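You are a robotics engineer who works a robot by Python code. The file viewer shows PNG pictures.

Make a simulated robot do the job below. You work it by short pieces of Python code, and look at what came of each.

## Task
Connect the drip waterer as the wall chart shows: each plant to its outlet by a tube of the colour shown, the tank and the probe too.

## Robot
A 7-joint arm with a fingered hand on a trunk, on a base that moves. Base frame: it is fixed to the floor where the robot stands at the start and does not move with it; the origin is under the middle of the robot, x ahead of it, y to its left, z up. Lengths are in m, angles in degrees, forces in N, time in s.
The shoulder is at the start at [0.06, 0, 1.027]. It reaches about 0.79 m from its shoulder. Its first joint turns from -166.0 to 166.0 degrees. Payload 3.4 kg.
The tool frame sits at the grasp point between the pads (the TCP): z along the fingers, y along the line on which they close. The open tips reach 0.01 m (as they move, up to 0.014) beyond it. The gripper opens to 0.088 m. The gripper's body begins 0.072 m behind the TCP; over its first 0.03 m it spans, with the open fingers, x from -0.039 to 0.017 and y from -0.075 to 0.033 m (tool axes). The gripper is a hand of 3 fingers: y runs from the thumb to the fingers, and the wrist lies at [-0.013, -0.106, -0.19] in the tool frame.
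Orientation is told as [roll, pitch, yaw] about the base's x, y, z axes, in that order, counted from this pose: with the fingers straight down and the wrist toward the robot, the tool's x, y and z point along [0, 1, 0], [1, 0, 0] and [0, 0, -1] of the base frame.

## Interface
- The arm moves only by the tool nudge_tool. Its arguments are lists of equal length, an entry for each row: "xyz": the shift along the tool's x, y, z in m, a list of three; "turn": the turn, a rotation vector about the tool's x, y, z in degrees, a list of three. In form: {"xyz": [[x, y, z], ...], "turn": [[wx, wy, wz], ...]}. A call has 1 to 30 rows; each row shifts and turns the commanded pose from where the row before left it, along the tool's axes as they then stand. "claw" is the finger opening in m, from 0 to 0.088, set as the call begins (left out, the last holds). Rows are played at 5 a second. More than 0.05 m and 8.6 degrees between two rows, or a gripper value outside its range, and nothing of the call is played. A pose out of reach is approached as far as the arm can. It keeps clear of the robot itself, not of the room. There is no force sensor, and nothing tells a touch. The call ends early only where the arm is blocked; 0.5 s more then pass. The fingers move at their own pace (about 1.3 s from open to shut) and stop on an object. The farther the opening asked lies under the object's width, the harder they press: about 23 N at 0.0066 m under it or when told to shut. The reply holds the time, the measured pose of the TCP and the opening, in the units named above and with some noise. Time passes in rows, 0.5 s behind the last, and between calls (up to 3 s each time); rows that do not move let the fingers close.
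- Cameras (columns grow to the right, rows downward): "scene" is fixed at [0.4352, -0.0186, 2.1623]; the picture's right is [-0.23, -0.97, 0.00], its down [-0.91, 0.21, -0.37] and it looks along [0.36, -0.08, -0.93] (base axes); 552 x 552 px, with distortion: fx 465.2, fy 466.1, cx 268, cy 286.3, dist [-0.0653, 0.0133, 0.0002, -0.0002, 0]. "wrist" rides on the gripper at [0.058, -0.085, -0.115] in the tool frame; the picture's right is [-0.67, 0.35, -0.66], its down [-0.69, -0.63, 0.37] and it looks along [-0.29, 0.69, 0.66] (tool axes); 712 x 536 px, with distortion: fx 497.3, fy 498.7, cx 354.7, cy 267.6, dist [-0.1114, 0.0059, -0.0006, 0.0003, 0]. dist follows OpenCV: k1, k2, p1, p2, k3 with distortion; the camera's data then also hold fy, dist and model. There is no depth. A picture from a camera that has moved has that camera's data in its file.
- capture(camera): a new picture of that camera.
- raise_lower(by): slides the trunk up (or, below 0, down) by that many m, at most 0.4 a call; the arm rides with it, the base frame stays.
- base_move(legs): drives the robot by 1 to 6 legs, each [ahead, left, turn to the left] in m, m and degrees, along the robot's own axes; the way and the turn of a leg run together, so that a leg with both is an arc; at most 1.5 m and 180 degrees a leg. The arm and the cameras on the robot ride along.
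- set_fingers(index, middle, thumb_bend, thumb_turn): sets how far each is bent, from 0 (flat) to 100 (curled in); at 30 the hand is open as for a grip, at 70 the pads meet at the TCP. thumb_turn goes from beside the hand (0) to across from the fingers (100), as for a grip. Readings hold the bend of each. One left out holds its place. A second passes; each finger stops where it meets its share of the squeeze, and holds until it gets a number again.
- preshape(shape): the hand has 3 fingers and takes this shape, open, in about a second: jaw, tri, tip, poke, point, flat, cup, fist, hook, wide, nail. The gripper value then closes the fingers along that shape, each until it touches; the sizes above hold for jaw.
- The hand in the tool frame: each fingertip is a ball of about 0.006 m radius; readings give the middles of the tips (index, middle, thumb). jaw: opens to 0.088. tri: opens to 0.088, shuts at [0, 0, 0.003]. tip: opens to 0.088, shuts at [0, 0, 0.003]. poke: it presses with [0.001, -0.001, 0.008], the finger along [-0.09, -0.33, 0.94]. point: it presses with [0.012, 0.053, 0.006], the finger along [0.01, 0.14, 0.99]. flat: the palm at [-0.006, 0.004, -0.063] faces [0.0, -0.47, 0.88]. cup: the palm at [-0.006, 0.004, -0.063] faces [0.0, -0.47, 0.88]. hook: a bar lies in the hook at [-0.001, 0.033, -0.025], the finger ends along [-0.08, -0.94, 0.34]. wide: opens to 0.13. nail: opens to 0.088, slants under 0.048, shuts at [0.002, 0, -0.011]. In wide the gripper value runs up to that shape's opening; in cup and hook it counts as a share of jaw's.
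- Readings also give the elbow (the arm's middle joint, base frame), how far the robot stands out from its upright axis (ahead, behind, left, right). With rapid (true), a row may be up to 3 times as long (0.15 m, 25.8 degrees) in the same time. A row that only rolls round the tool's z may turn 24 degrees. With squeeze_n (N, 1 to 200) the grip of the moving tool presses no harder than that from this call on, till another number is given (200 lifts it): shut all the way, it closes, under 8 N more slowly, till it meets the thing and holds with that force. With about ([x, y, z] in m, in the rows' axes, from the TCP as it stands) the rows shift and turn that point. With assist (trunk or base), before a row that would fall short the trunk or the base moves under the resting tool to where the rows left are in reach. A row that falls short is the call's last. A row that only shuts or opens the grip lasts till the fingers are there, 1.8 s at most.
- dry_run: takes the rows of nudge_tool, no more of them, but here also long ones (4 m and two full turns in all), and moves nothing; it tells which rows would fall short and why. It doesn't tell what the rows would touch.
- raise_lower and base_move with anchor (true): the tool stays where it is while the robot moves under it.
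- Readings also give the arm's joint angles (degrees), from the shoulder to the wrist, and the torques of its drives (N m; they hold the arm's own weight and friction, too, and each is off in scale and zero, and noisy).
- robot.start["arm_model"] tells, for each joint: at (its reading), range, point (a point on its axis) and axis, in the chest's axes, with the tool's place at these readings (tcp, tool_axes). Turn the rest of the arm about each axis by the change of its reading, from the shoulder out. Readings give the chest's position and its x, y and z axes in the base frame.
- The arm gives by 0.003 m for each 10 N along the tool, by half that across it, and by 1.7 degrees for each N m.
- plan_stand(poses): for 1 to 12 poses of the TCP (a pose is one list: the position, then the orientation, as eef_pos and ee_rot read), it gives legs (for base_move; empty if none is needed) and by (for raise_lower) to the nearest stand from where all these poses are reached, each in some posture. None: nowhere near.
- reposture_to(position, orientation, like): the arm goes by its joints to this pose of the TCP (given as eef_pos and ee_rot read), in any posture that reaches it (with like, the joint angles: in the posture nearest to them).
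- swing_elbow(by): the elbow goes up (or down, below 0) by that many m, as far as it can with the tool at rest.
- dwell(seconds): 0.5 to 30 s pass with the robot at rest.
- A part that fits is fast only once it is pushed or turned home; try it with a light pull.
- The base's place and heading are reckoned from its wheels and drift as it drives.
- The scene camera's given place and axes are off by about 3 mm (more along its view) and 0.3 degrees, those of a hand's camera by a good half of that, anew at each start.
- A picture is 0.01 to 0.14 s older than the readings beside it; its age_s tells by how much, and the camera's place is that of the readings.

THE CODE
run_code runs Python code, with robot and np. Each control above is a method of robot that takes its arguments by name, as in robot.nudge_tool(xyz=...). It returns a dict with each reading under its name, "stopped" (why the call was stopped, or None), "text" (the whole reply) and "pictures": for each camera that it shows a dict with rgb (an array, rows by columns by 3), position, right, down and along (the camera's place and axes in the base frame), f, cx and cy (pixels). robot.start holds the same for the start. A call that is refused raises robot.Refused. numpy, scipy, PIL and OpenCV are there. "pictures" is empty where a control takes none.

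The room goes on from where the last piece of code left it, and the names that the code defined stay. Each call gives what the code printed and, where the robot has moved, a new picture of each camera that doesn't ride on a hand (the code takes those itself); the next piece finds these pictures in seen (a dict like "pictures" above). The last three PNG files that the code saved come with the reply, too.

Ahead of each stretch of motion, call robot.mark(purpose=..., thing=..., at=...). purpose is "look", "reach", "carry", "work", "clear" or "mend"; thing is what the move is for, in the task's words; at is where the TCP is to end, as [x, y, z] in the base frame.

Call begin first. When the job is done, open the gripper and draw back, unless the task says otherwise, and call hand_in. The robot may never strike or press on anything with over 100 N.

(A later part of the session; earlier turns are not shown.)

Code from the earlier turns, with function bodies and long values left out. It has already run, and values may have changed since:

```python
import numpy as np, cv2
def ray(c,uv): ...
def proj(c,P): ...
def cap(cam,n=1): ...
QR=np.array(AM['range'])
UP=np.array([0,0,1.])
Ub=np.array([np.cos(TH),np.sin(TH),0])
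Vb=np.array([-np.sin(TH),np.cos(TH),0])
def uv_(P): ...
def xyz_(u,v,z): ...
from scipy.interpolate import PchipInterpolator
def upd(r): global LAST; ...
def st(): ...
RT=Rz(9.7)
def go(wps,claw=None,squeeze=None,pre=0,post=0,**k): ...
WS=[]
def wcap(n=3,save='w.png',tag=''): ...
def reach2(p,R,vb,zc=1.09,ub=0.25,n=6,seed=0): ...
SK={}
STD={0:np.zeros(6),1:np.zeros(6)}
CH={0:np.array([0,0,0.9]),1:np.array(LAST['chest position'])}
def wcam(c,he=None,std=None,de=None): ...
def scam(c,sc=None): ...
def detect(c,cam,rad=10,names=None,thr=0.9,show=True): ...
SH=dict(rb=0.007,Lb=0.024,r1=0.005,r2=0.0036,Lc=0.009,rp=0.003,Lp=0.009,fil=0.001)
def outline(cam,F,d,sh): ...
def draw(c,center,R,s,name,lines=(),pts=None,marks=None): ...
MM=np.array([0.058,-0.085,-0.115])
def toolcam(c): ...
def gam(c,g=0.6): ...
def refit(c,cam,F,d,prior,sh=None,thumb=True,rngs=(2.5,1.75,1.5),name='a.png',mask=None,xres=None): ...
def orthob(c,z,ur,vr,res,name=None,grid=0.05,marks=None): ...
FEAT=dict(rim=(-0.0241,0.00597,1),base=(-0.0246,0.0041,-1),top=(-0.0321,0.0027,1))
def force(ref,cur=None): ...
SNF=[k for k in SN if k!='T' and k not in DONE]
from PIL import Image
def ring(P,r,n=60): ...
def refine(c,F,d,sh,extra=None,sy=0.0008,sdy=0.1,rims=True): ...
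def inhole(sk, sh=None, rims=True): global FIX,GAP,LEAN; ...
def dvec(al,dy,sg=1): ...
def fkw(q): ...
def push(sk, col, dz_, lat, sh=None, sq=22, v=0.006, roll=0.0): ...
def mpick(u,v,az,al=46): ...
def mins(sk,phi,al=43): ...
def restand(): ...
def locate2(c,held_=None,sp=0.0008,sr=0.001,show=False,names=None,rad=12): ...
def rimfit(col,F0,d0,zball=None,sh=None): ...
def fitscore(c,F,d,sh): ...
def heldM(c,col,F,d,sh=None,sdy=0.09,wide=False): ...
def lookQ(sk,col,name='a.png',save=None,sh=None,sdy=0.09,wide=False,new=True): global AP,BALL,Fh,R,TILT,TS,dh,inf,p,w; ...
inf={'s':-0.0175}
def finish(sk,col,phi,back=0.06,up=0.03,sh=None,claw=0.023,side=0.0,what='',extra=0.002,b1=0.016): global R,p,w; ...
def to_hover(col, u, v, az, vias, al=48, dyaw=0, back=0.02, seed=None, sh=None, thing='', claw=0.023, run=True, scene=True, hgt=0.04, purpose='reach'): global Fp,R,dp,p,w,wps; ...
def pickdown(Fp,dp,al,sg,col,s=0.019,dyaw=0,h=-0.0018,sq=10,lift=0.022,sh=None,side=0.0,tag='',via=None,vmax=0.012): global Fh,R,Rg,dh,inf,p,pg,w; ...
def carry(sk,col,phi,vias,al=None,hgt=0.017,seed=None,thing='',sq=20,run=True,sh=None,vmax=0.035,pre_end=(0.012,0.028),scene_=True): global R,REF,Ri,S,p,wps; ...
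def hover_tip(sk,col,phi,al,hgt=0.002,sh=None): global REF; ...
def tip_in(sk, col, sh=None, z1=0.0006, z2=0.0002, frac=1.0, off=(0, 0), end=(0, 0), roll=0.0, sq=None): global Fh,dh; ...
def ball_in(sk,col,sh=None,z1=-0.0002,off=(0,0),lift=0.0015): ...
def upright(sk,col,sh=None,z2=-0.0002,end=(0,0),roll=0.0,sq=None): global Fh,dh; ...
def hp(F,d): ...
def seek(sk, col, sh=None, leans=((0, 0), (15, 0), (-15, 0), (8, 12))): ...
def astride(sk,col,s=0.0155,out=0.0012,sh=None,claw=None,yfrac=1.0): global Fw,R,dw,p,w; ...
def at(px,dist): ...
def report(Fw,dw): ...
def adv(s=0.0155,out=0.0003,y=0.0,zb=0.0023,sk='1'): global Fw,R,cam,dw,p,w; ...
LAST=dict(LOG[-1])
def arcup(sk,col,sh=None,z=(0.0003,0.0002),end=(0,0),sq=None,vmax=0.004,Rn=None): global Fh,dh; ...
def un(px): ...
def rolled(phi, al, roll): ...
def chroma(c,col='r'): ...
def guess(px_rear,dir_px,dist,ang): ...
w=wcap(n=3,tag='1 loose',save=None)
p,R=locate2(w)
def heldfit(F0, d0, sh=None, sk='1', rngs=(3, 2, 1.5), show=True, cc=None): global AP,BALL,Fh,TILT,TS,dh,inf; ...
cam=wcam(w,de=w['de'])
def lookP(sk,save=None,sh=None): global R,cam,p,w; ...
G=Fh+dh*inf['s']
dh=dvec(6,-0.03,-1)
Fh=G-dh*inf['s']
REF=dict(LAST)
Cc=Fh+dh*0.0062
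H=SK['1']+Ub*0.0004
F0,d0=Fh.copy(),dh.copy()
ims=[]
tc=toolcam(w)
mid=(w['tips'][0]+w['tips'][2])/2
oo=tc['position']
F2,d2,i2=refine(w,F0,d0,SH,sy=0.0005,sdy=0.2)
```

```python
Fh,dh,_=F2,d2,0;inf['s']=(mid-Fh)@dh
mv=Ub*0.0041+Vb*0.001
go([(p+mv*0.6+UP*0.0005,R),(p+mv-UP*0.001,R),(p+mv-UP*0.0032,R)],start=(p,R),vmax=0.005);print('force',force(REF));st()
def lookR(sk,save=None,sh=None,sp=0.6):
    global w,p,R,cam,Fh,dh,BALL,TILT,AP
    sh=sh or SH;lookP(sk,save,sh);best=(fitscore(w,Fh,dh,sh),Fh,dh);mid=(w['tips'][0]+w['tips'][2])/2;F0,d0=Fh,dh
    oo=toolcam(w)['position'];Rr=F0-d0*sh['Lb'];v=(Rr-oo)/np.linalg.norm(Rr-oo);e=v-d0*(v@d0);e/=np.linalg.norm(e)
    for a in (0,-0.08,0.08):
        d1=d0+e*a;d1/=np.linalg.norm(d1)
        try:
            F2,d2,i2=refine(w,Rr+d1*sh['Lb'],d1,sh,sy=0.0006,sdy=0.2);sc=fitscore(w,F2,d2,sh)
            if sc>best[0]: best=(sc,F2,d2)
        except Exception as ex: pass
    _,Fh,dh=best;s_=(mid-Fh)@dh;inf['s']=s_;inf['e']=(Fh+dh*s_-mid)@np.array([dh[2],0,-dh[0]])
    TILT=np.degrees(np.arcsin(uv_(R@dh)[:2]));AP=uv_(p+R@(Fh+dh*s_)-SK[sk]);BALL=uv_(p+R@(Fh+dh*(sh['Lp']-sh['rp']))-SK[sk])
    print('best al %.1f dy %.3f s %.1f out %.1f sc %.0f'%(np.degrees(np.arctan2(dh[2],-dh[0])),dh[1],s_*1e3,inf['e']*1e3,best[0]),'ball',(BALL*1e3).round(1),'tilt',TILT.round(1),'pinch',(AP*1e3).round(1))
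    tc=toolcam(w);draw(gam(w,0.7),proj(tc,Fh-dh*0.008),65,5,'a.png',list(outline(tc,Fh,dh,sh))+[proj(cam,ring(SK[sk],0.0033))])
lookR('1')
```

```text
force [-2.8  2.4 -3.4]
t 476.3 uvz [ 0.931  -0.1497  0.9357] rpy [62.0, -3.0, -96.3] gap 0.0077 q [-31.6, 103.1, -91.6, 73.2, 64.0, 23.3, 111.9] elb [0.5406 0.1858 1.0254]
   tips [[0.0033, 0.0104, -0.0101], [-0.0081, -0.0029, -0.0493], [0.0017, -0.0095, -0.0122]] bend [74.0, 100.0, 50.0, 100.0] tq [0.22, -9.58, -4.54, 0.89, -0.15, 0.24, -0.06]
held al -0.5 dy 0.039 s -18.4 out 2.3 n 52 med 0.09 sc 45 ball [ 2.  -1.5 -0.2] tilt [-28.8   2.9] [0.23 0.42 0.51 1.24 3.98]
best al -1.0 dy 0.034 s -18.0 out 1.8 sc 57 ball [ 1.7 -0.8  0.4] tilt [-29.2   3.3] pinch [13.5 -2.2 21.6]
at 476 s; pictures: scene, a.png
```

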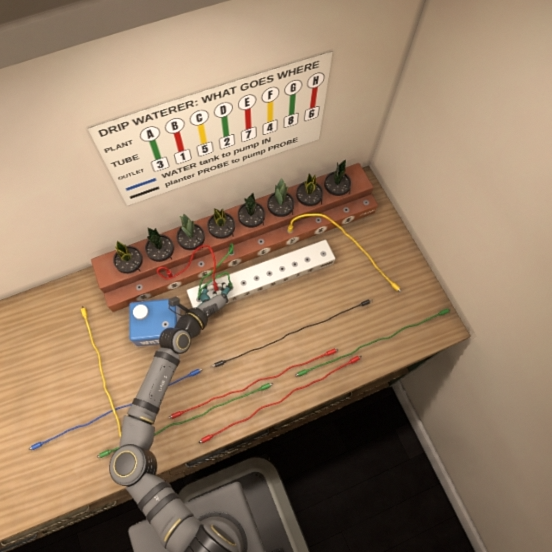

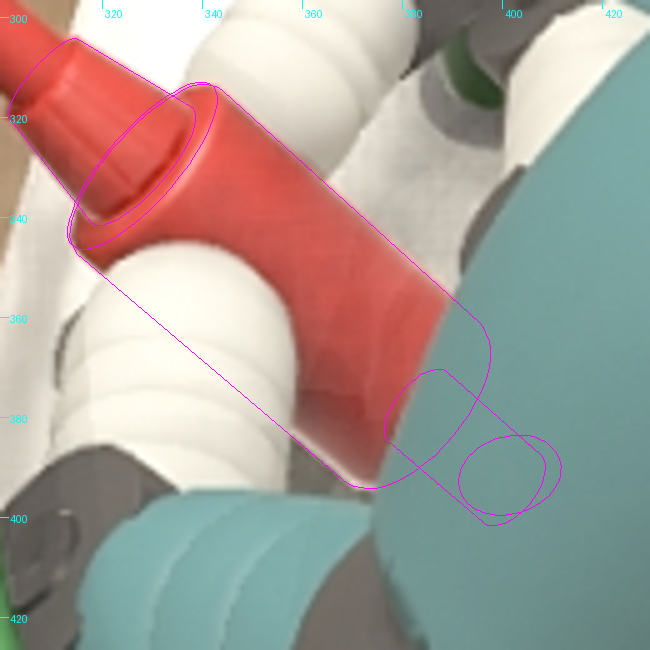

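```python
lev=0.0062-inf['s'];a=-(R@dh);wps=[]
for t,zz in ((0.2,-0.0003),(0.45,-0.0002),(0.72,0.0),(1.0,0.0002)):
    b=a*(1-t)+UP*t;b/=np.linalg.norm(b);wps.append((p+(b-a)*lev+UP*zz-Ub*(0.0006+0.0006*t),R))
print(uv_(wps[-1][0]-p)*1e3)
go(wps,start=(p,R),vmax=0.0035);print('force',force(REF));st()
G=Fh+dh*inf['s'];dh=R.T@-UP;Fh=G-dh*inf['s'];lookQ('1','r',wide=True);inhole('1')
```

```text
[-13.0025   1.387    3.3147]
force [-3.   1.5 -2.7]
t 477.7 uvz [ 0.9179 -0.1469  0.9382] rpy [62.0, -3.0, -96.3] gap 0.0073 q [-34.2, 101.2, -89.1, 78.0, 65.0, 21.1, 108.3] elb [0.5383 0.197  1.0352]
   tips [[0.0033, 0.0104, -0.0101], [-0.0081, -0.0029, -0.0493], [0.0017, -0.0095, -0.0122]] bend [74.0, 100.0, 50.0, 100.0] tq [0.86, -10.44, -4.69, 1.98, -0.14, 0.15, -0.21]
held al 23.3 dy -0.056 s -18.7 out 2.0 n 51 med 0.10 scores [54, 53, 53, 53, 51, 51, 50, 49, 47] x idx 3.3 thumb 1.7
   sd [0.3 0.1 0.2] tip-sock [ 0.4  0.1 -3.1] ball [ 0.6 -0.  -0.3] tilt [-4.4  1.5] axis at pinch [ 2.5 -0.7 24.5] t 477.7
   in hole: gap 6.0 lean [ 4.6 -1.4] fix [-2.2  0.7] {'n': 51, 'med': 0.13, 'dl': np.float64(-0.08)}
at 478 s; pictures: scene, a.png
```

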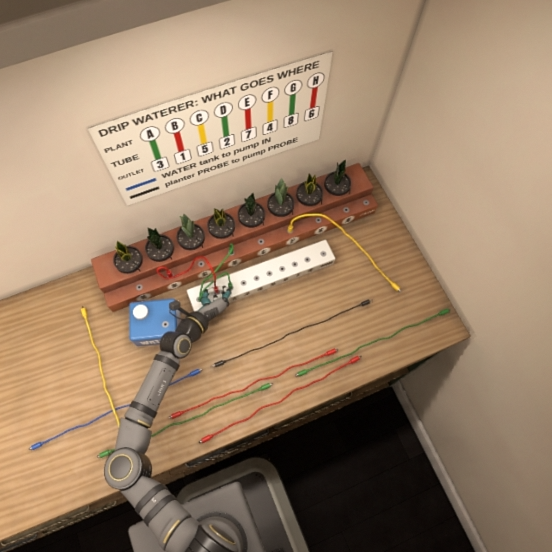

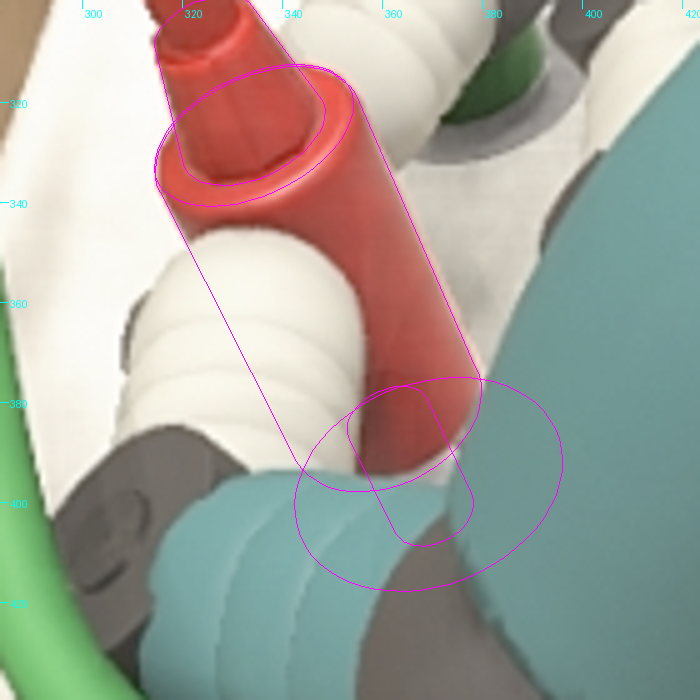

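```python
robot.mark(purpose='work',thing='red tube plug into outlet 1',at=list(map(float,p-UP*0.006)))
push('1','r',0.0095,-Ub*0.0017+Vb*0.0013);st()
```

```text
force [ -2.8   4.6 -12.4]
held al 31.8 dy -0.120 s -16.6 out 0.2 n 53 med 0.21 scores [49, 48, 45, 43, 40, 1] x idx 2.1 thumb 4.0
   sd [0.2 0.1 0.2] tip-sock [ 0.2  1.1 -5.6] ball [-0.1  0.9 -2.8] tilt [4.9 2.5] axis at pinch [-2.  -0.1 19.8] t 478.9
   in hole: gap 2.8 lean [-4.7 -2.4] fix [1.8 1. ] {'n': 56, 'med': 0.24, 'dl': np.float64(-0.07)}
t 478.9 uvz [ 0.9158 -0.1464  0.9329] rpy [62.2, -3.2, -96.3] gap 0.0069 q [-34.8, 102.1, -88.7, 78.6, 65.0, 20.5, 108.9] elb [0.5357 0.2001 1.0331]
   tips [[0.0021, 0.0097, -0.0097], [-0.0078, -0.0021, -0.0499], [0.004, -0.0088, -0.0112]] bend [73.0, 100.0, 50.0, 100.0] tq [-0.87, -6.68, -0.28, -0.95, 0.13, 1.72, -0.31]
at 479 s; pictures: scene, a.png
```

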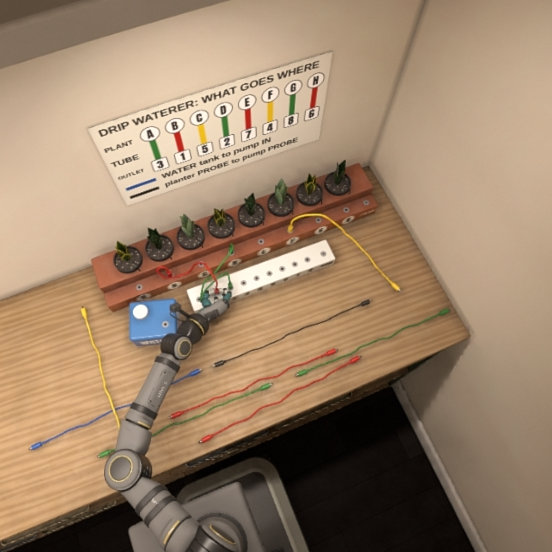

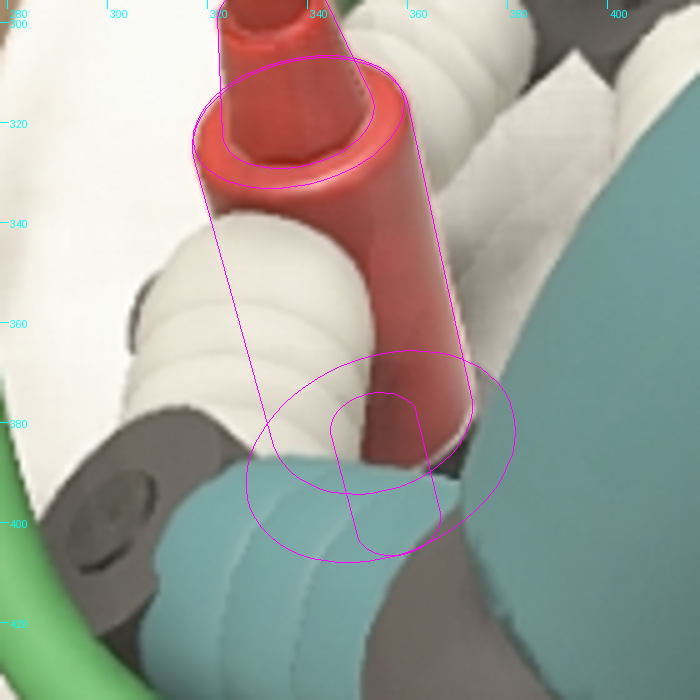

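```python
push('1','r',0.0022,FIX*1.2,roll=0.5);st()
```

```text
force [-1.7  5.2 -9.3]
held al 29.1 dy -0.137 s -16.8 out 0.6 n 47 med 0.21 scores [47, 46, 44, 43, 43, 42] x idx 2.1 thumb 4.9
   sd [0.2 0.1 0.2] tip-sock [ 0.1  1.5 -8.8] ball [-0.   1.4 -6. ] tilt [2.  2.7] axis at pinch [-0.8  0.3 17. ] t 479.8
   in hole: gap 0.1 lean [-2.4 -0.8] fix [0.8 0.3] {'n': 50, 'med': 0.22, 'dl': np.float64(-0.08)}
t 479.8 uvz [ 0.9162 -0.1468  0.9287] rpy [62.2, -4.8, -96.4] gap 0.007 q [-34.7, 104.4, -90.2, 77.7, 63.9, 21.2, 111.3] elb [0.5325 0.1979 1.0213]
   tips [[0.0021, 0.0097, -0.0097], [-0.0078, -0.0021, -0.0499], [0.0049, -0.0087, -0.0127]] bend [73.0, 100.0, 50.0, 100.0] tq [-1.55, -7.82, -2.18, -1.34, 0.21, 0.9, -0.22]
at 480 s; pictures: scene, a.png
```

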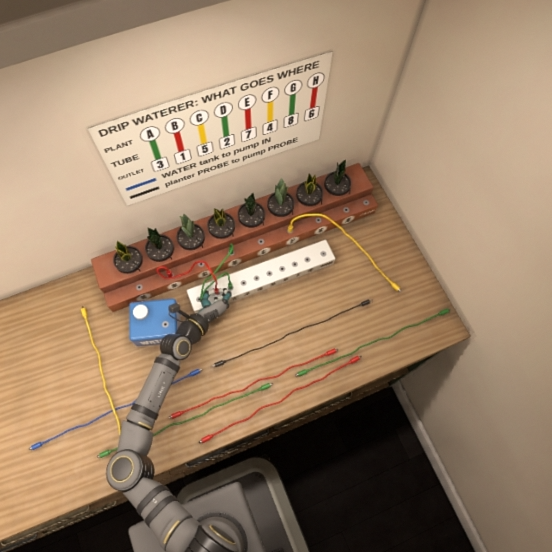

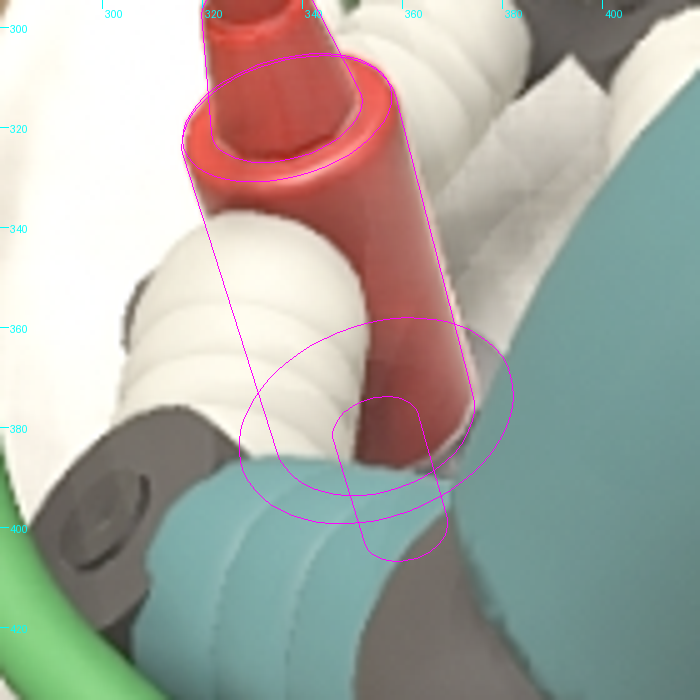

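```python
finish('1','r',-8,back=0.055,up=0.008,claw=0.021,what='red tube B-1',extra=0.0015)
S=scam(cap('scene',2));orthob(S,0.92,(0.5,1.12),(-0.45,0.5),0.0009,'o.png')
```

```text
pull [-0.5  3.4 -0.1]
held al 29.6 dy -0.083 s -16.6 out 0.3 n 44 med 0.21 scores [50, 48, 48, 46, 46, 45] x idx 2.1 thumb 3.4
   sd [0.3 0.1 0.2] tip-sock [ 0.2  1.1 -8.5] ball [ 0.1  1.2 -5.7] tilt [ 1.4 -0.3] axis at pinch [-0.5  1.3 17.1] t 480.7
   in hole: gap -0.1 lean [-1.4  0.6] fix [ 0.5 -0.2] {'n': 45, 'med': 0.13, 'dl': np.float64(-0.09)}
t 483.1 uvz [ 0.8622 -0.1391  0.9386] rpy [61.9, -4.7, -96.4] gap 0.022 q [-44.4, 92.6, -79.2, 96.7, 67.5, 9.6, 96.2] elb [0.5151 0.2416 1.0667]
   tips [[0.0014, 0.0173, -0.011], [-0.0084, -0.0045, -0.04], [0.0009, -0.0168, -0.0104]] bend [71.0, 93.0, 50.0, 100.0] tq [0.72, -10.22, -6.61, 0.79, -0.07, -0.64, -0.07]
standing: gap 1.1 tilt [ 2.2 -5.6] rear [-0.7  2.5 25.3] 81 0.23 [0.41 0.37 0.36 1.33 0.23]
at 483 s; pictures: scene, w.png, a.png, o.png
```

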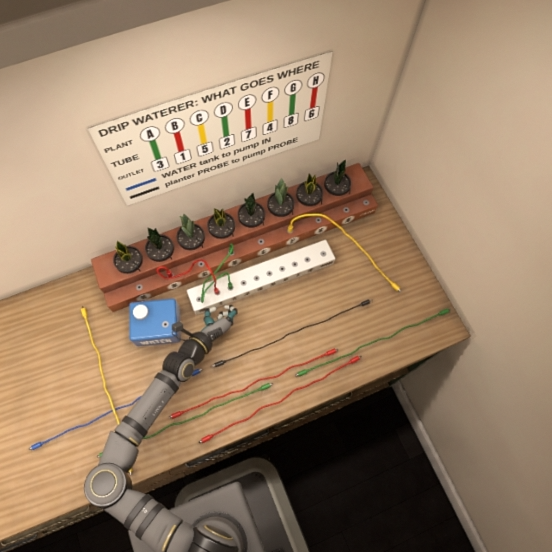

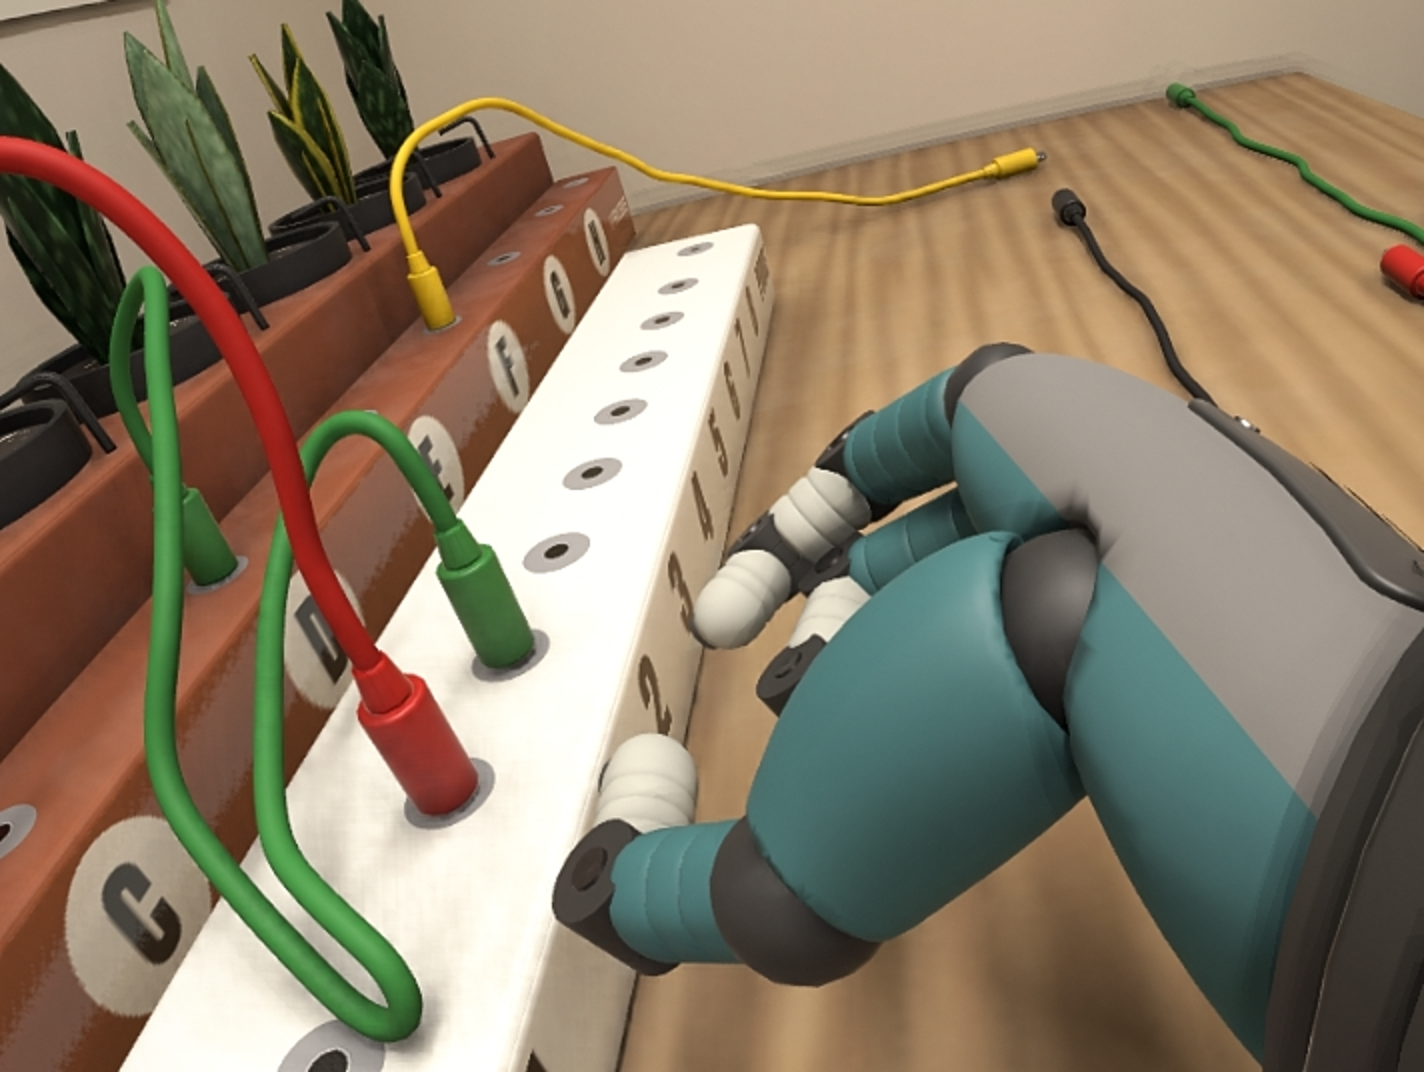

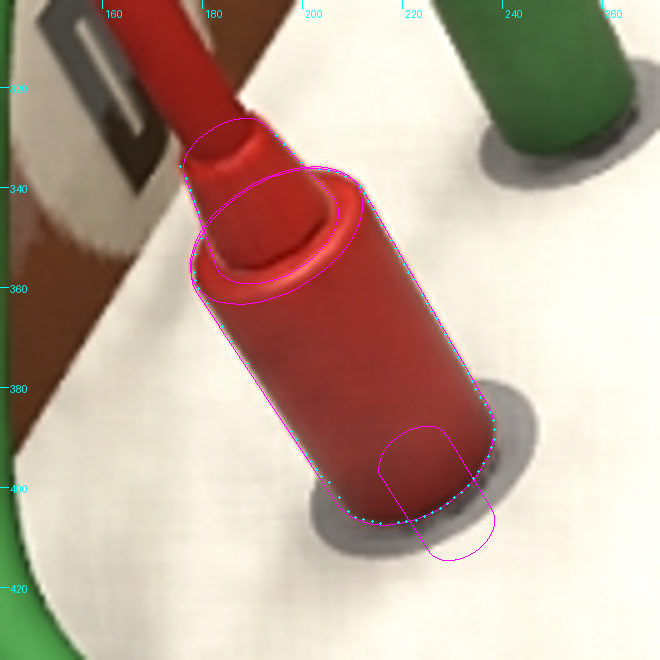

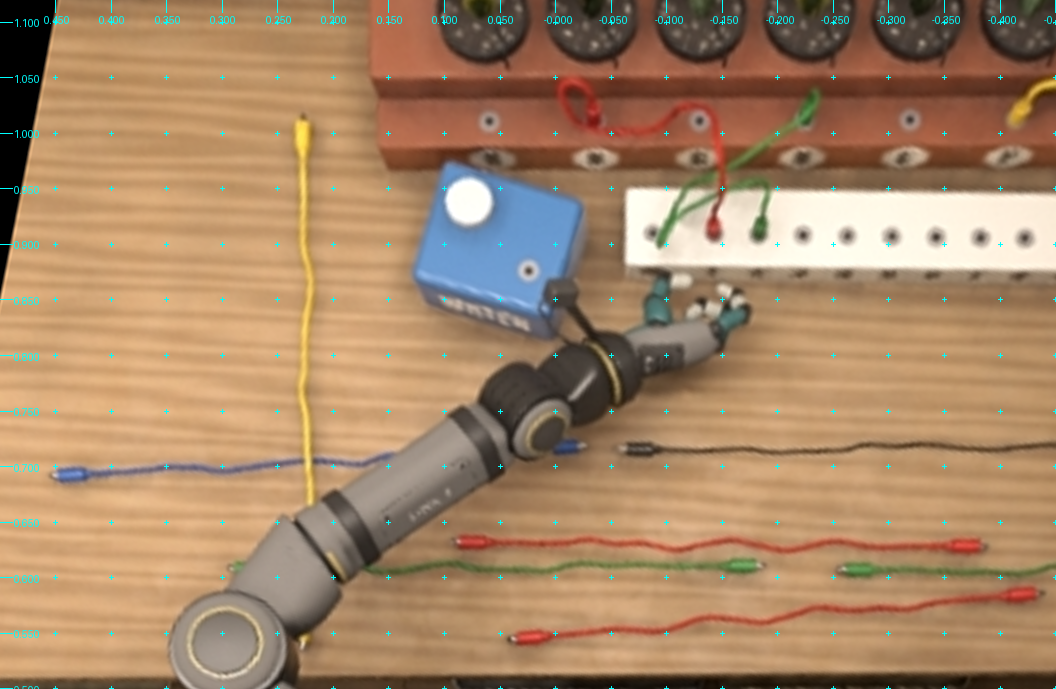

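```python
S=scam(cap('scene',4));draw(S,np.array([200,272]),48,11,'a.png')
```

```text
at 483 s; pictures: a.png
```

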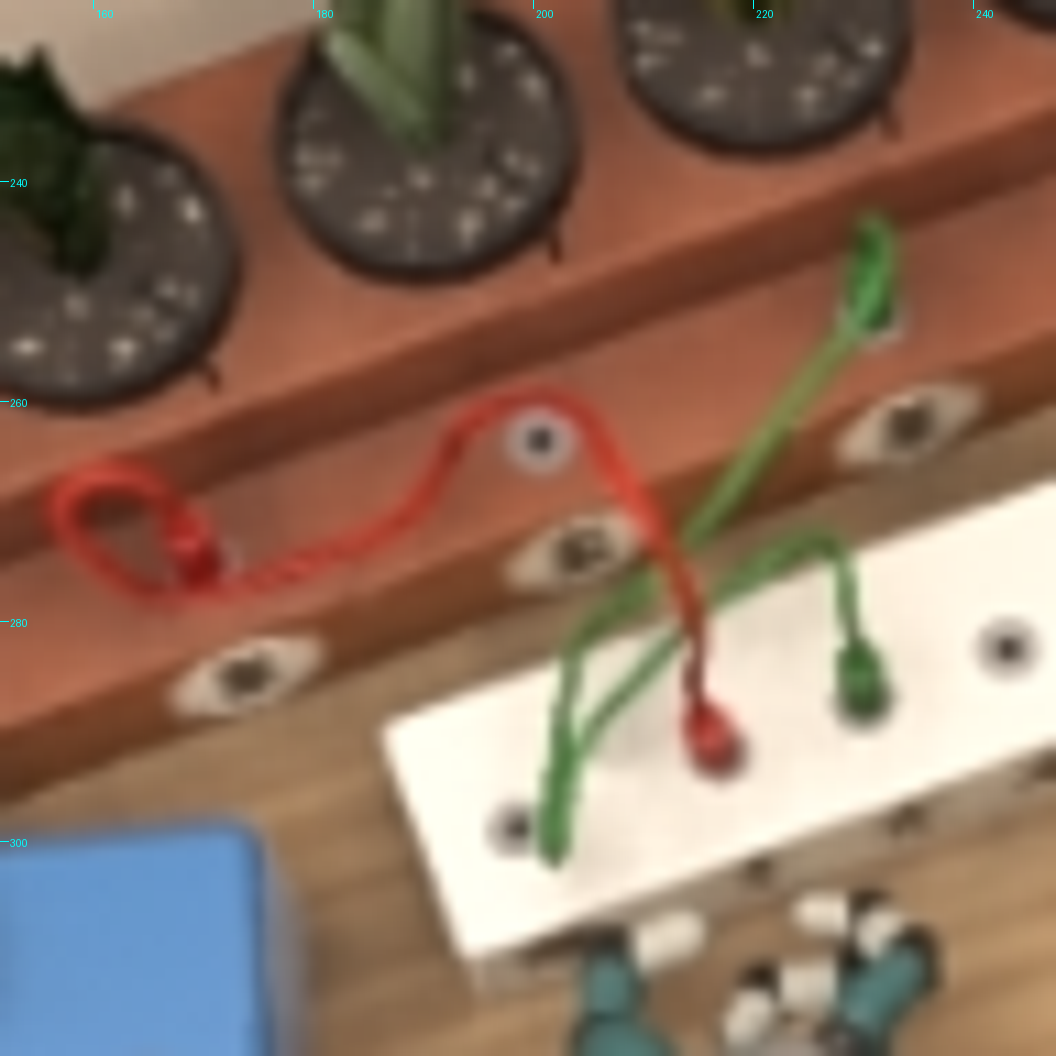

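```python
def tri_poly(c1,P1,c2,P2):
    # for each point of polyline P2 (camera c2) the point on polyline P1 (camera c1) that meets its ray best, in order
    P1=np.array(P1,float);t=np.r_[0,np.cumsum(np.linalg.norm(np.diff(P1,axis=0),axis=1))];tt=np.linspace(0,t[-1],300);Q=PchipInterpolator(t,P1,axis=0)(tt)
    r1=ray(c1,Q);r1/=np.linalg.norm(r1,axis=1)[:,None];r2=ray(c2,np.array(P2,float));r2/=np.linalg.norm(r2,axis=1)[:,None];o1,o2=c1['position'],c2['position'];D=[];X=[]
    for b in r2:
        n=np.cross(r1,b);nn=(n*n).sum(1);s=(np.cross(o2-o1,b)*n).sum(1)/nn;u=(np.cross(o2-o1,r1)*n).sum(1)/nn
        x2=o2+u[:,None]*b;D.append(np.linalg.norm(o1+s[:,None]*r1-x2,axis=1));X.append(x2)
    D=np.array(D);X=np.array(X);C=D[0].copy();B=[]
    for k in range(1,len(D)):
        M=C[None,:]+np.linalg.norm(X[k][:,None]-X[k-1][None],axis=2)**2*3+np.where(np.arange(300)[:,None]>=np.arange(300)[None],0,9);B.append(M.argmin(1));C=M.min(1)+D[k]
    i=C.argmin();idx=[i]
    for b in B[::-1]: i=b[i];idx.append(i)
    idx=idx[::-1];return np.array([X[k,i] for k,i in enumerate(idx)]),np.array([D[k,i] for k,i in enumerate(idx)])
zs=lambda L:[(152+(x/11-.5),224+(y/11-.5)) for x,y in L];h2=lambda L:[((x+.5)/2-.5,(y+.5)/2-.5) for x,y in L]
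redS=zs([(705,730),(697,620),(660,535),(615,460),(575,408),(535,398),(480,415),(445,460),(410,515),(330,560),(230,590),(150,590),(85,545),(62,505),(100,478),(150,485),(185,535)])
cam=wcam(w,de=w['de'])
X,D=tri_poly(S,redS,cam,h2([(370,660),(330,590),(300,520),(285,450),(255,360),(215,290),(150,220),(80,175),(10,150)]));print(np.c_[[uv_(x) for x in X],D*1e3].round(3));RED=X
gS=zs([(858,670),(848,590),(825,542),(770,565),(700,615),(620,700),(575,770),(555,850),(557,760),(575,650),(640,590),(720,500),(800,390),(855,320),(885,250),(872,228),(860,260),(870,305)])
X,D=tri_poly(S,gS,cam,h2([(450,525),(410,455),(350,422),(305,470),(275,580),(266,720),(275,860),(340,930),(410,1000),(385,1030),(300,965),(200,860),(160,760),(165,600),(165,450),(150,280),(122,370),(160,480)]));print(np.c_[[uv_(x) for x in X],D*1e3].round(3));GRN=X
Image.fromarray(WS[-2]['rgb']).resize((1424,1072),Image.BICUBIC).save('w.png');print(WS[-2]['tag'])
```

```text
[[ 0.911 -0.142  0.952  0.247]
 [ 0.912 -0.144  0.966  0.072]
 [ 0.911 -0.144  0.979  0.265]
 [ 0.908 -0.144  0.991  0.112]
 [ 0.905 -0.144  1.006  0.167]
 [ 0.907 -0.145  1.017  0.186]
 [ 0.912 -0.145  1.028  0.25 ]
 [ 0.918 -0.144  1.037  0.234]
 [ 0.926 -0.143  1.043  0.082]]
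[[ 0.91  -0.183  0.953  0.04 ]
 [ 0.912 -0.184  0.97   0.294]
 [ 0.922 -0.186  0.978  0.207]
 [ 0.933 -0.181  0.972  0.065]
 [ 0.934 -0.159  0.961  0.087]
 [ 0.925 -0.13   0.952  0.045]
 [ 0.92  -0.111  0.94   2.376]
 [ 0.906 -0.101  0.935  0.376]
 [ 0.897 -0.095  0.926  2.452]
 [ 0.905 -0.095  0.918  0.105]
 [ 0.919 -0.102  0.926  0.169]
 [ 0.936 -0.112  0.939  0.023]
 [ 0.94  -0.121  0.954  0.089]
 [ 0.939 -0.138  0.973  0.121]
 [ 0.937 -0.154  0.992  1.914]
 [ 0.924 -0.155  1.019  4.008]
 [ 0.935 -0.152  1.008  2.39 ]
 [ 0.942 -0.154  0.987  0.03 ]]
1 Q
at 483 s; pictures: w.png
```

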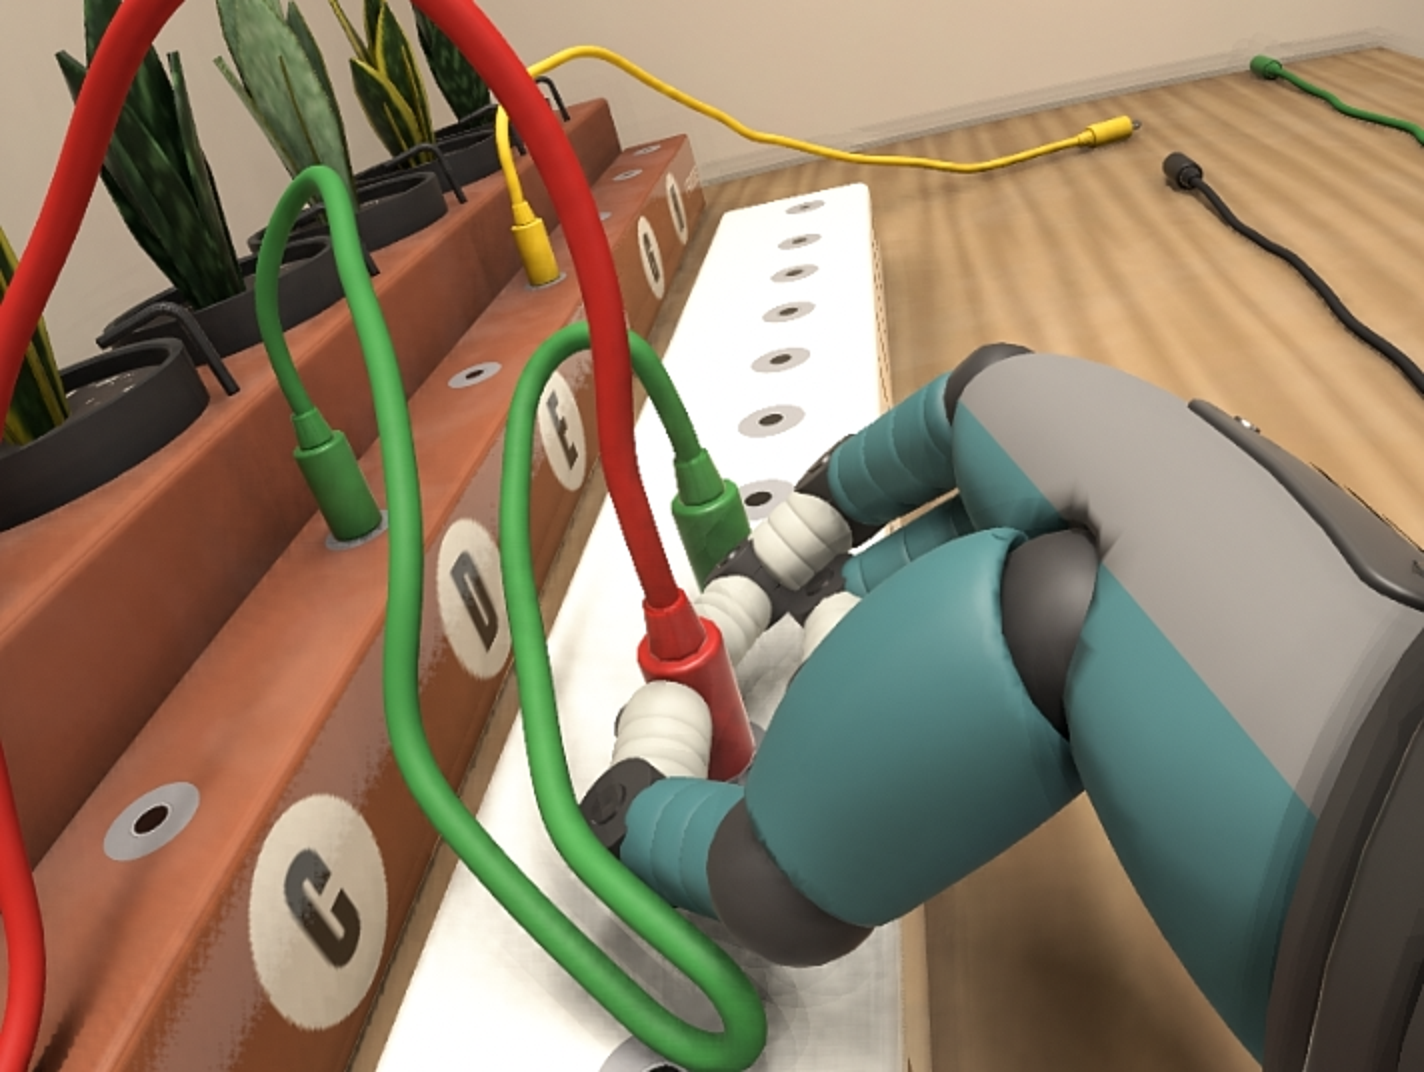

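```python
def rb(pose_,vb,zc=1.09,n=8):
    P_,R_=pose_;return reach2(uv_(P_),RT.T@R_,vb,zc=zc,ub=0.245,n=n)
for vb in (-0.2,-0.25,-0.3):
    print('base',vb)
    for nm,ps in (('R2 L',mpick(0.64,0.08,90,48)),('E 5',mins('E',5,46)),('E -10',mins('E',-10,42)),('G1 R',mpick(0.618,-0.172,-90,48)),('3 25',mins('3',25,42)),('Y2',mpick(0.738,-0.638,-162,48)),('4 25',mins('4',25,35))):
        print('  ',nm,rb(ps,vb))
```

```text
base -0.2
   R2 L [(20, [-31, 54, -16, 84, 60, 89, 152])]
   E 5 [(38, [-2, 71, -11, 40, -47, 35, 134])]
   E -10 []
   G1 R [(8, [-3, 32, 33, 139, -97, 72, 100])]
   3 25 [(50, [-6, 42, -5, 97, 52, -22, 28])]
   Y2 []
   4 25 [(47, [23, 46, 23, 99, 32, -33, 30])]
base -0.25
   R2 L [(20, [18, 94, 82, 77, -34, 73, -151])]
   E 5 [(38, [-13, 73, -27, 40, -28, 36, 131])]
   E -10 []
   G1 R [(15, [-14, 35, 32, 131, -89, 75, 98])]
   3 25 [(51, [-34, 49, -33, 96, 59, -12, 41])]
   Y2 []
   4 25 [(47, [7, 44, 11, 100, 39, -33, 34])]
base -0.3
   R2 L [(20, [8, 94, 82, 68, -32, 72, -151])]
   E 5 [(33, [-16, 75, -26, 36, -30, 42, 134])]
   E -10 []
   G1 R [(24, [-24, 38, 29, 122, -83, 77, 95])]
   3 25 [(54, [-55, 63, -56, 92, 53, 1, 68])]
   Y2 [(35, [15, 78, -16, 37, -43, 78, 49])]
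   4 25 [(48, [-13, 44, -5, 98, 49, -30, 39])]
at 483 s; pictures: none, as the robot has not moved
```

```python
robot.mark(purpose='reach',thing='red tube for E',at=list(map(float,xyz_(0.64,0.08,0.89))))
r=upd(robot.base_move(legs=[[0,-0.385,0]],anchor=True));st();print(LAST['robot x, y, heading'],uv_(LAST['chest position']),r['text'][:300])
STAND=3;STD[3]=np.zeros(6);CH[3]=np.array(LAST['chest position']);w=wcap();detect(w,wcam(w),30,SNF);print({k:np.round(v,1) for k,v in w['obs'].items()})
print({k:np.round(v-proj(wcam(w),SK[k]),1) for k,v in w['obs'].items()})
```

```text
t 491.1 uvz [ 0.8597 -0.1344  0.9395] rpy [62.1, -4.8, -96.6] gap 0.022 q [-68.0, 108.2, -104.2, 57.7, 43.4, 72.2, 150.2] elb [ 0.4285 -0.0764  1.0133]
   tips [[0.0014, 0.0173, -0.011], [-0.0084, -0.0045, -0.04], [0.0009, -0.0168, -0.0104]] bend [71.0, 93.0, 50.0, 100.0] tq [1.32, -12.8, -5.34, 2.45, -0.66, 0.02, 0.02]
[0.2847, -0.2497, 8.9] [ 0.2401 -0.2915  1.0856] clock: 491.1
eef_pos: [0.8701, 0.0124, 0.9395]
ee_rot: [62.1, -4.8, -96.6]
finger_gap: 0.022
shape: nail
bend: [71.0, 93.0, 50.0, 100.0]
fingertips: [[0.0014, 0.0173, -0.011], [-0.0084, -0.0045, -0.04], [0.0009, -0.0168, -0.0104]]
joint angles: [-68.0, 108.2, -104.2, 57.7, 43.4, 72.2, 150.2]
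joint t
E [12.8 22.4] 0.60 13  | G [ 4.7 -1.4] 0.95 76 ok | H [13.6  5.2] 0.89 18  | PR [15.2 28.8] 0.93 337 ok | 3 [ 8.9 -2.6] 0.99 137 ok | 4 [ 7.9 -2.3] 0.99 133 ok | 5 [ 7.1 -1.8] 0.99 127 ok | 6 [-4.9 23.1] 0.98 150 ok | 7 [ 5.9 -1.6] 0.97 120 ok | 8 [-2.3 15.6] 0.98 135 ok | pr [ 5.2 -1.3] 0.95 117 ok | 
{'G': array([248.7, 129.7]), 'PR': array([295.5, 122. ]), '3': array([276.4, 274.6]), '4': array([293.9, 235.6]), '5': array([307.7, 205.2]), '6': array([307.7, 205.2]), '7': array([328.3, 160.2]), '8': array([328.2, 160.2]), 'pr': array([344.7, 124.9])}
{'G': array([ 4.7, -1.4]), 'PR': array([15.2, 28.8]), '3': array([ 8.9, -2.6]), '4': array([ 7.9, -2.3]), '5': array([ 7.1, -1.8]), '6': array([-4.9, 23.1]), '7': array([ 5.9, -1.6]), '8': array([-2.3, 15.6]), 'pr': array([ 5.2, -1.3])}
at 491 s; pictures: scene, w.png
```

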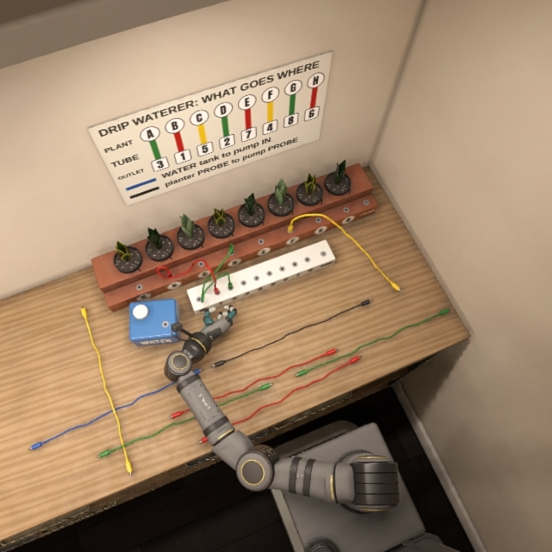

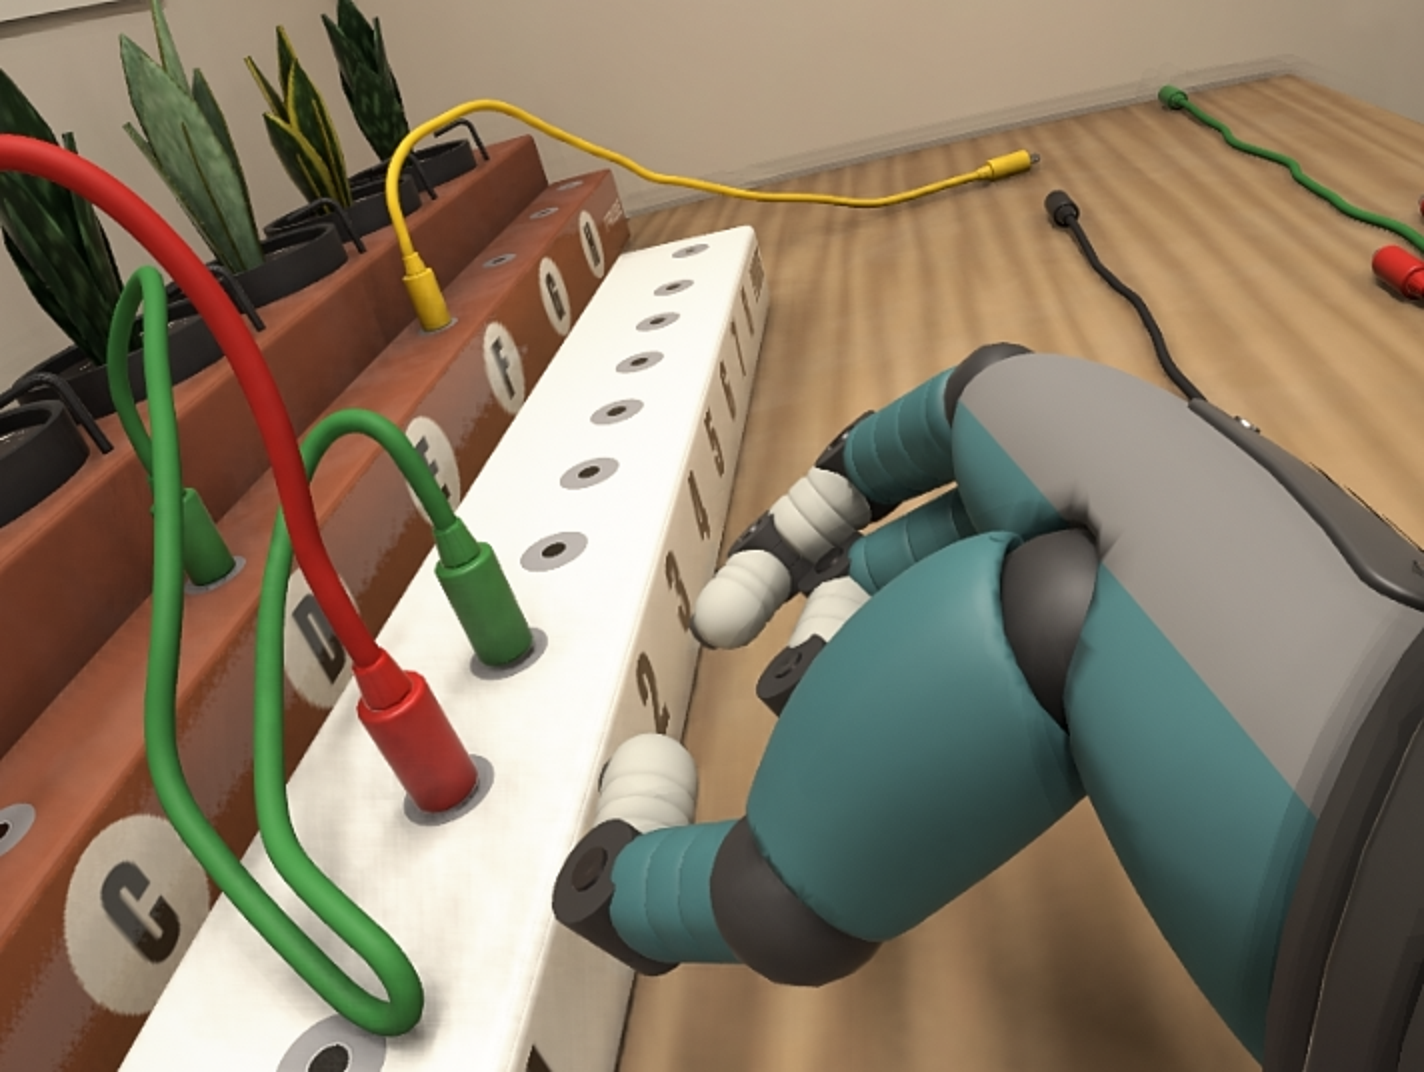

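```python
for k in ('PR','6','8'): w['obs'].pop(k)
restand();w['obs']={};p,R=locate2(w);print(w['obs'].keys(),w['sd']*1e3);restand();p,R=locate2(w);print(w['de']*1e3,uv_(p))
for k,c in (('1','r'),('2','g'),('D','g')):
    cam=wcam(w,de=w['de']);P=SK[k]
    F1,d1,i1=refit(w,cam,P,-UP,lambda F,d:np.r_[(F-P)[:2]/0.0003,d[:2]/0.01],rngs=(2.5,1.5),name=None,thumb=False);print(k,'gap %.1f'%((F1-P)[2]*1e3),i1['n'],i1['med'])
S=scam(cap('scene',3))
to_hover('r',0.64,0.08,90,[(0.80,-0.10,1.0,0.12),(0.70,0.0,1.02,0.6)],seed=[-31,54,-16,84,60,89,152],thing='red tube for E',run=False)
```

```text
stand 3 [ 4.33  1.2   0.05 -0.01 -0.01  1.4 ] n 1 max res 0.5
dict_keys(['G', '3', '4', '5', '6', '7', '8', 'pr']) [0.2079 0.1533 0.2412]
stand 3 [ 4.24  1.65  0.08  0.02 -0.01  0.92] n 1 max res 0.7
[ 0.2493 -0.6039  0.1885  0.3918  0.1112  0.0286] [ 0.862  -0.1345  0.939 ]
1 gap 0.5 57 0.27
2 gap -0.2 76 0.29
D gap 0.3 77 0.28
plug [0.6378 0.078  0.8862] az 89
22 8 [-38  53 -16  75  65  90 164]
22 7 [-36  53 -14  75  63  89 164]
22 7 [-36  53 -14  75  63  89 164]
22 8 [-38  53 -17  75  65  90 164]
19 rows: would fall short: row 10, 11, 12 (row 10: joint 6, 7 at its end (1 is at the shoulder); short by 0.006 m and 3.0 degrees; another posture of the arm reaches the last pose; with assist the robot looks for a place from which the rows are in reach)
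fingertips at the last pose, as now bent (base frame): [[0.6, 0.155, 0.926], [0.624, 0.144, 0.953], [0.634, 0.161, 0.926]]
0 [ 0.852 -0.129  0.95 ] [ -69  106 -104   58   44   74  149] 0.0 cam [ 0.812 -0.021  1.052]
3 [ 0.791 -0.093  1.003] [ -71   92 -103   55   46   94  149] 0.0 cam [ 0.784 -0.01   1.132]
6 [ 0.752 -0.057  1.013] [-64  81 -97  43  55 110 160] 0.0 cam [ 0.78  -0.019  1.16 ]
9 [ 0.722 -0.024  1.019] [-58  71 -80  37  60 115 172] 13.3 cam [ 0.776 -0.039  1.163]
12 [0.691 0.008 1.017] [-60  66 -76  49  74 115 172] 26.6 cam [ 0.761 -0.059  1.137]
15 [0.66  0.04  0.972] [-63  66 -69  67  87 113 170] 0.0 cam [ 0.742 -0.067  1.047]
18 [0.638 0.062 0.919] [-61  69 -58  75  98 111 161] 0.0 cam [ 0.722 -0.063  0.953]
at 491 s; pictures: scene
```

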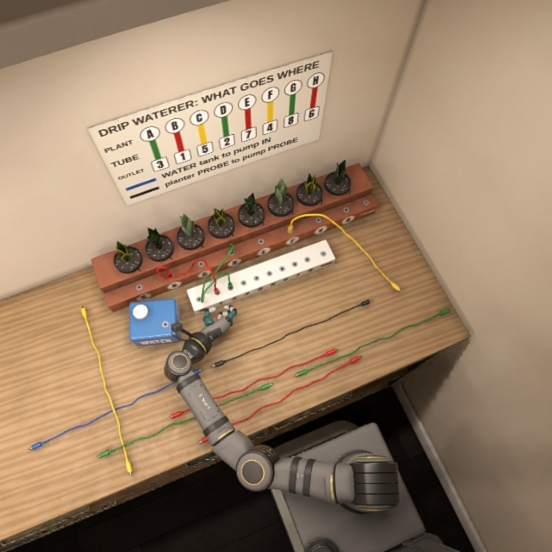

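```python
print(QR)
q0=np.array(LAST['joint angles']);q1=np.array([-36,53,-14,75,63,89,164.])
for t in np.linspace(0,1,7):
    P_,R_=fkw(q0+(q1-q0)*t)[:2];print(round(t,2),uv_(P_),'cam',uv_(P_+R_@MM),'wrist',uv_(P_+R_@[-0.013,-0.106,-0.19]))
```

```text
[[-164.  164.]
 [ -84.  118.]
 [-147.  147.]
 [   2.  147.]
 [-164.  164.]
 [-115.  115.]
 [-172.  172.]]
0.0 [ 0.8596 -0.1341  0.9389] cam [ 0.8149 -0.0234  1.0367] wrist [0.7246 0.0226 1.0076]
0.17 [ 0.8378 -0.1939  0.8766] cam [ 0.836  -0.1145  1.0089] wrist [ 0.7599 -0.0416  1.0117]
0.33 [ 0.7973 -0.2018  0.8201] cam [ 0.8302 -0.1713  0.9678] wrist [ 0.7756 -0.0895  1.0057]
0.5 [ 0.7525 -0.1633  0.788 ] cam [ 0.8089 -0.1877  0.9296] wrist [ 0.7778 -0.1148  0.999 ]
0.67 [ 0.7121 -0.0939  0.7929] cam [ 0.782  -0.1674  0.9092] wrist [ 0.772  -0.117   1.0012]
0.83 [ 0.6768 -0.0133  0.8391] cam [ 0.7543 -0.1217  0.9168] wrist [ 0.7613 -0.1009  1.0199]
1.0 [0.641  0.0596 0.9213] cam [ 0.7251 -0.0651  0.9555] wrist [ 0.7452 -0.0738  1.0586]
at 491 s; pictures: none, as the robot has not moved
```

```python
to_hover('r',0.64,0.08,90,[(0.79,-0.15,0.955,0.12),(0.69,-0.13,0.945,0.45),(0.645,-0.04,0.94,0.78)],seed=[-31,54,-16,84,60,89,152],thing='red tube for E',run=False)
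```

```text
plug [0.6378 0.078  0.8862] az 89
22 8 [-38  53 -16  75  65  90 164]
22 7 [-36  53 -14  75  63  89 164]
22 7 [-36  53 -14  75  63  89 164]
22 8 [-38  53 -17  75  65  90 164]
19 rows: every row is in reach
fingertips at the last pose, as now bent (base frame): [[0.6, 0.155, 0.926], [0.624, 0.144, 0.952], [0.634, 0.161, 0.926]]
0 [ 0.849 -0.138  0.943] [ -70  107 -103   62   45   73  149] 0.0 cam [ 0.809 -0.03   1.045]
3 [ 0.774 -0.15   0.955] [-79  98 -99  77  50  83 144] 0.0 cam [ 0.769 -0.069  1.086]
6 [ 0.722 -0.142  0.95 ] [-80  88 -96  83  55  94 145] 0.0 cam [ 0.75  -0.106  1.097]
9 [ 0.685 -0.127  0.944] [-78  79 -92  86  62 103 147] 0.0 cam [ 0.738 -0.144  1.088]
12 [ 0.656 -0.083  0.942] [-74  72 -85  88  72 110 151] 0.0 cam [ 0.727 -0.152  1.061]
15 [ 0.642 -0.014  0.936] [-69  68 -73  85  86 114 156] 0.0 cam [ 0.721 -0.123  1.011]
18 [0.638 0.062 0.919] [-62  71 -60  75 100 113 161] 0.0 cam [ 0.722 -0.063  0.953]
at 491 s; pictures: scene
```

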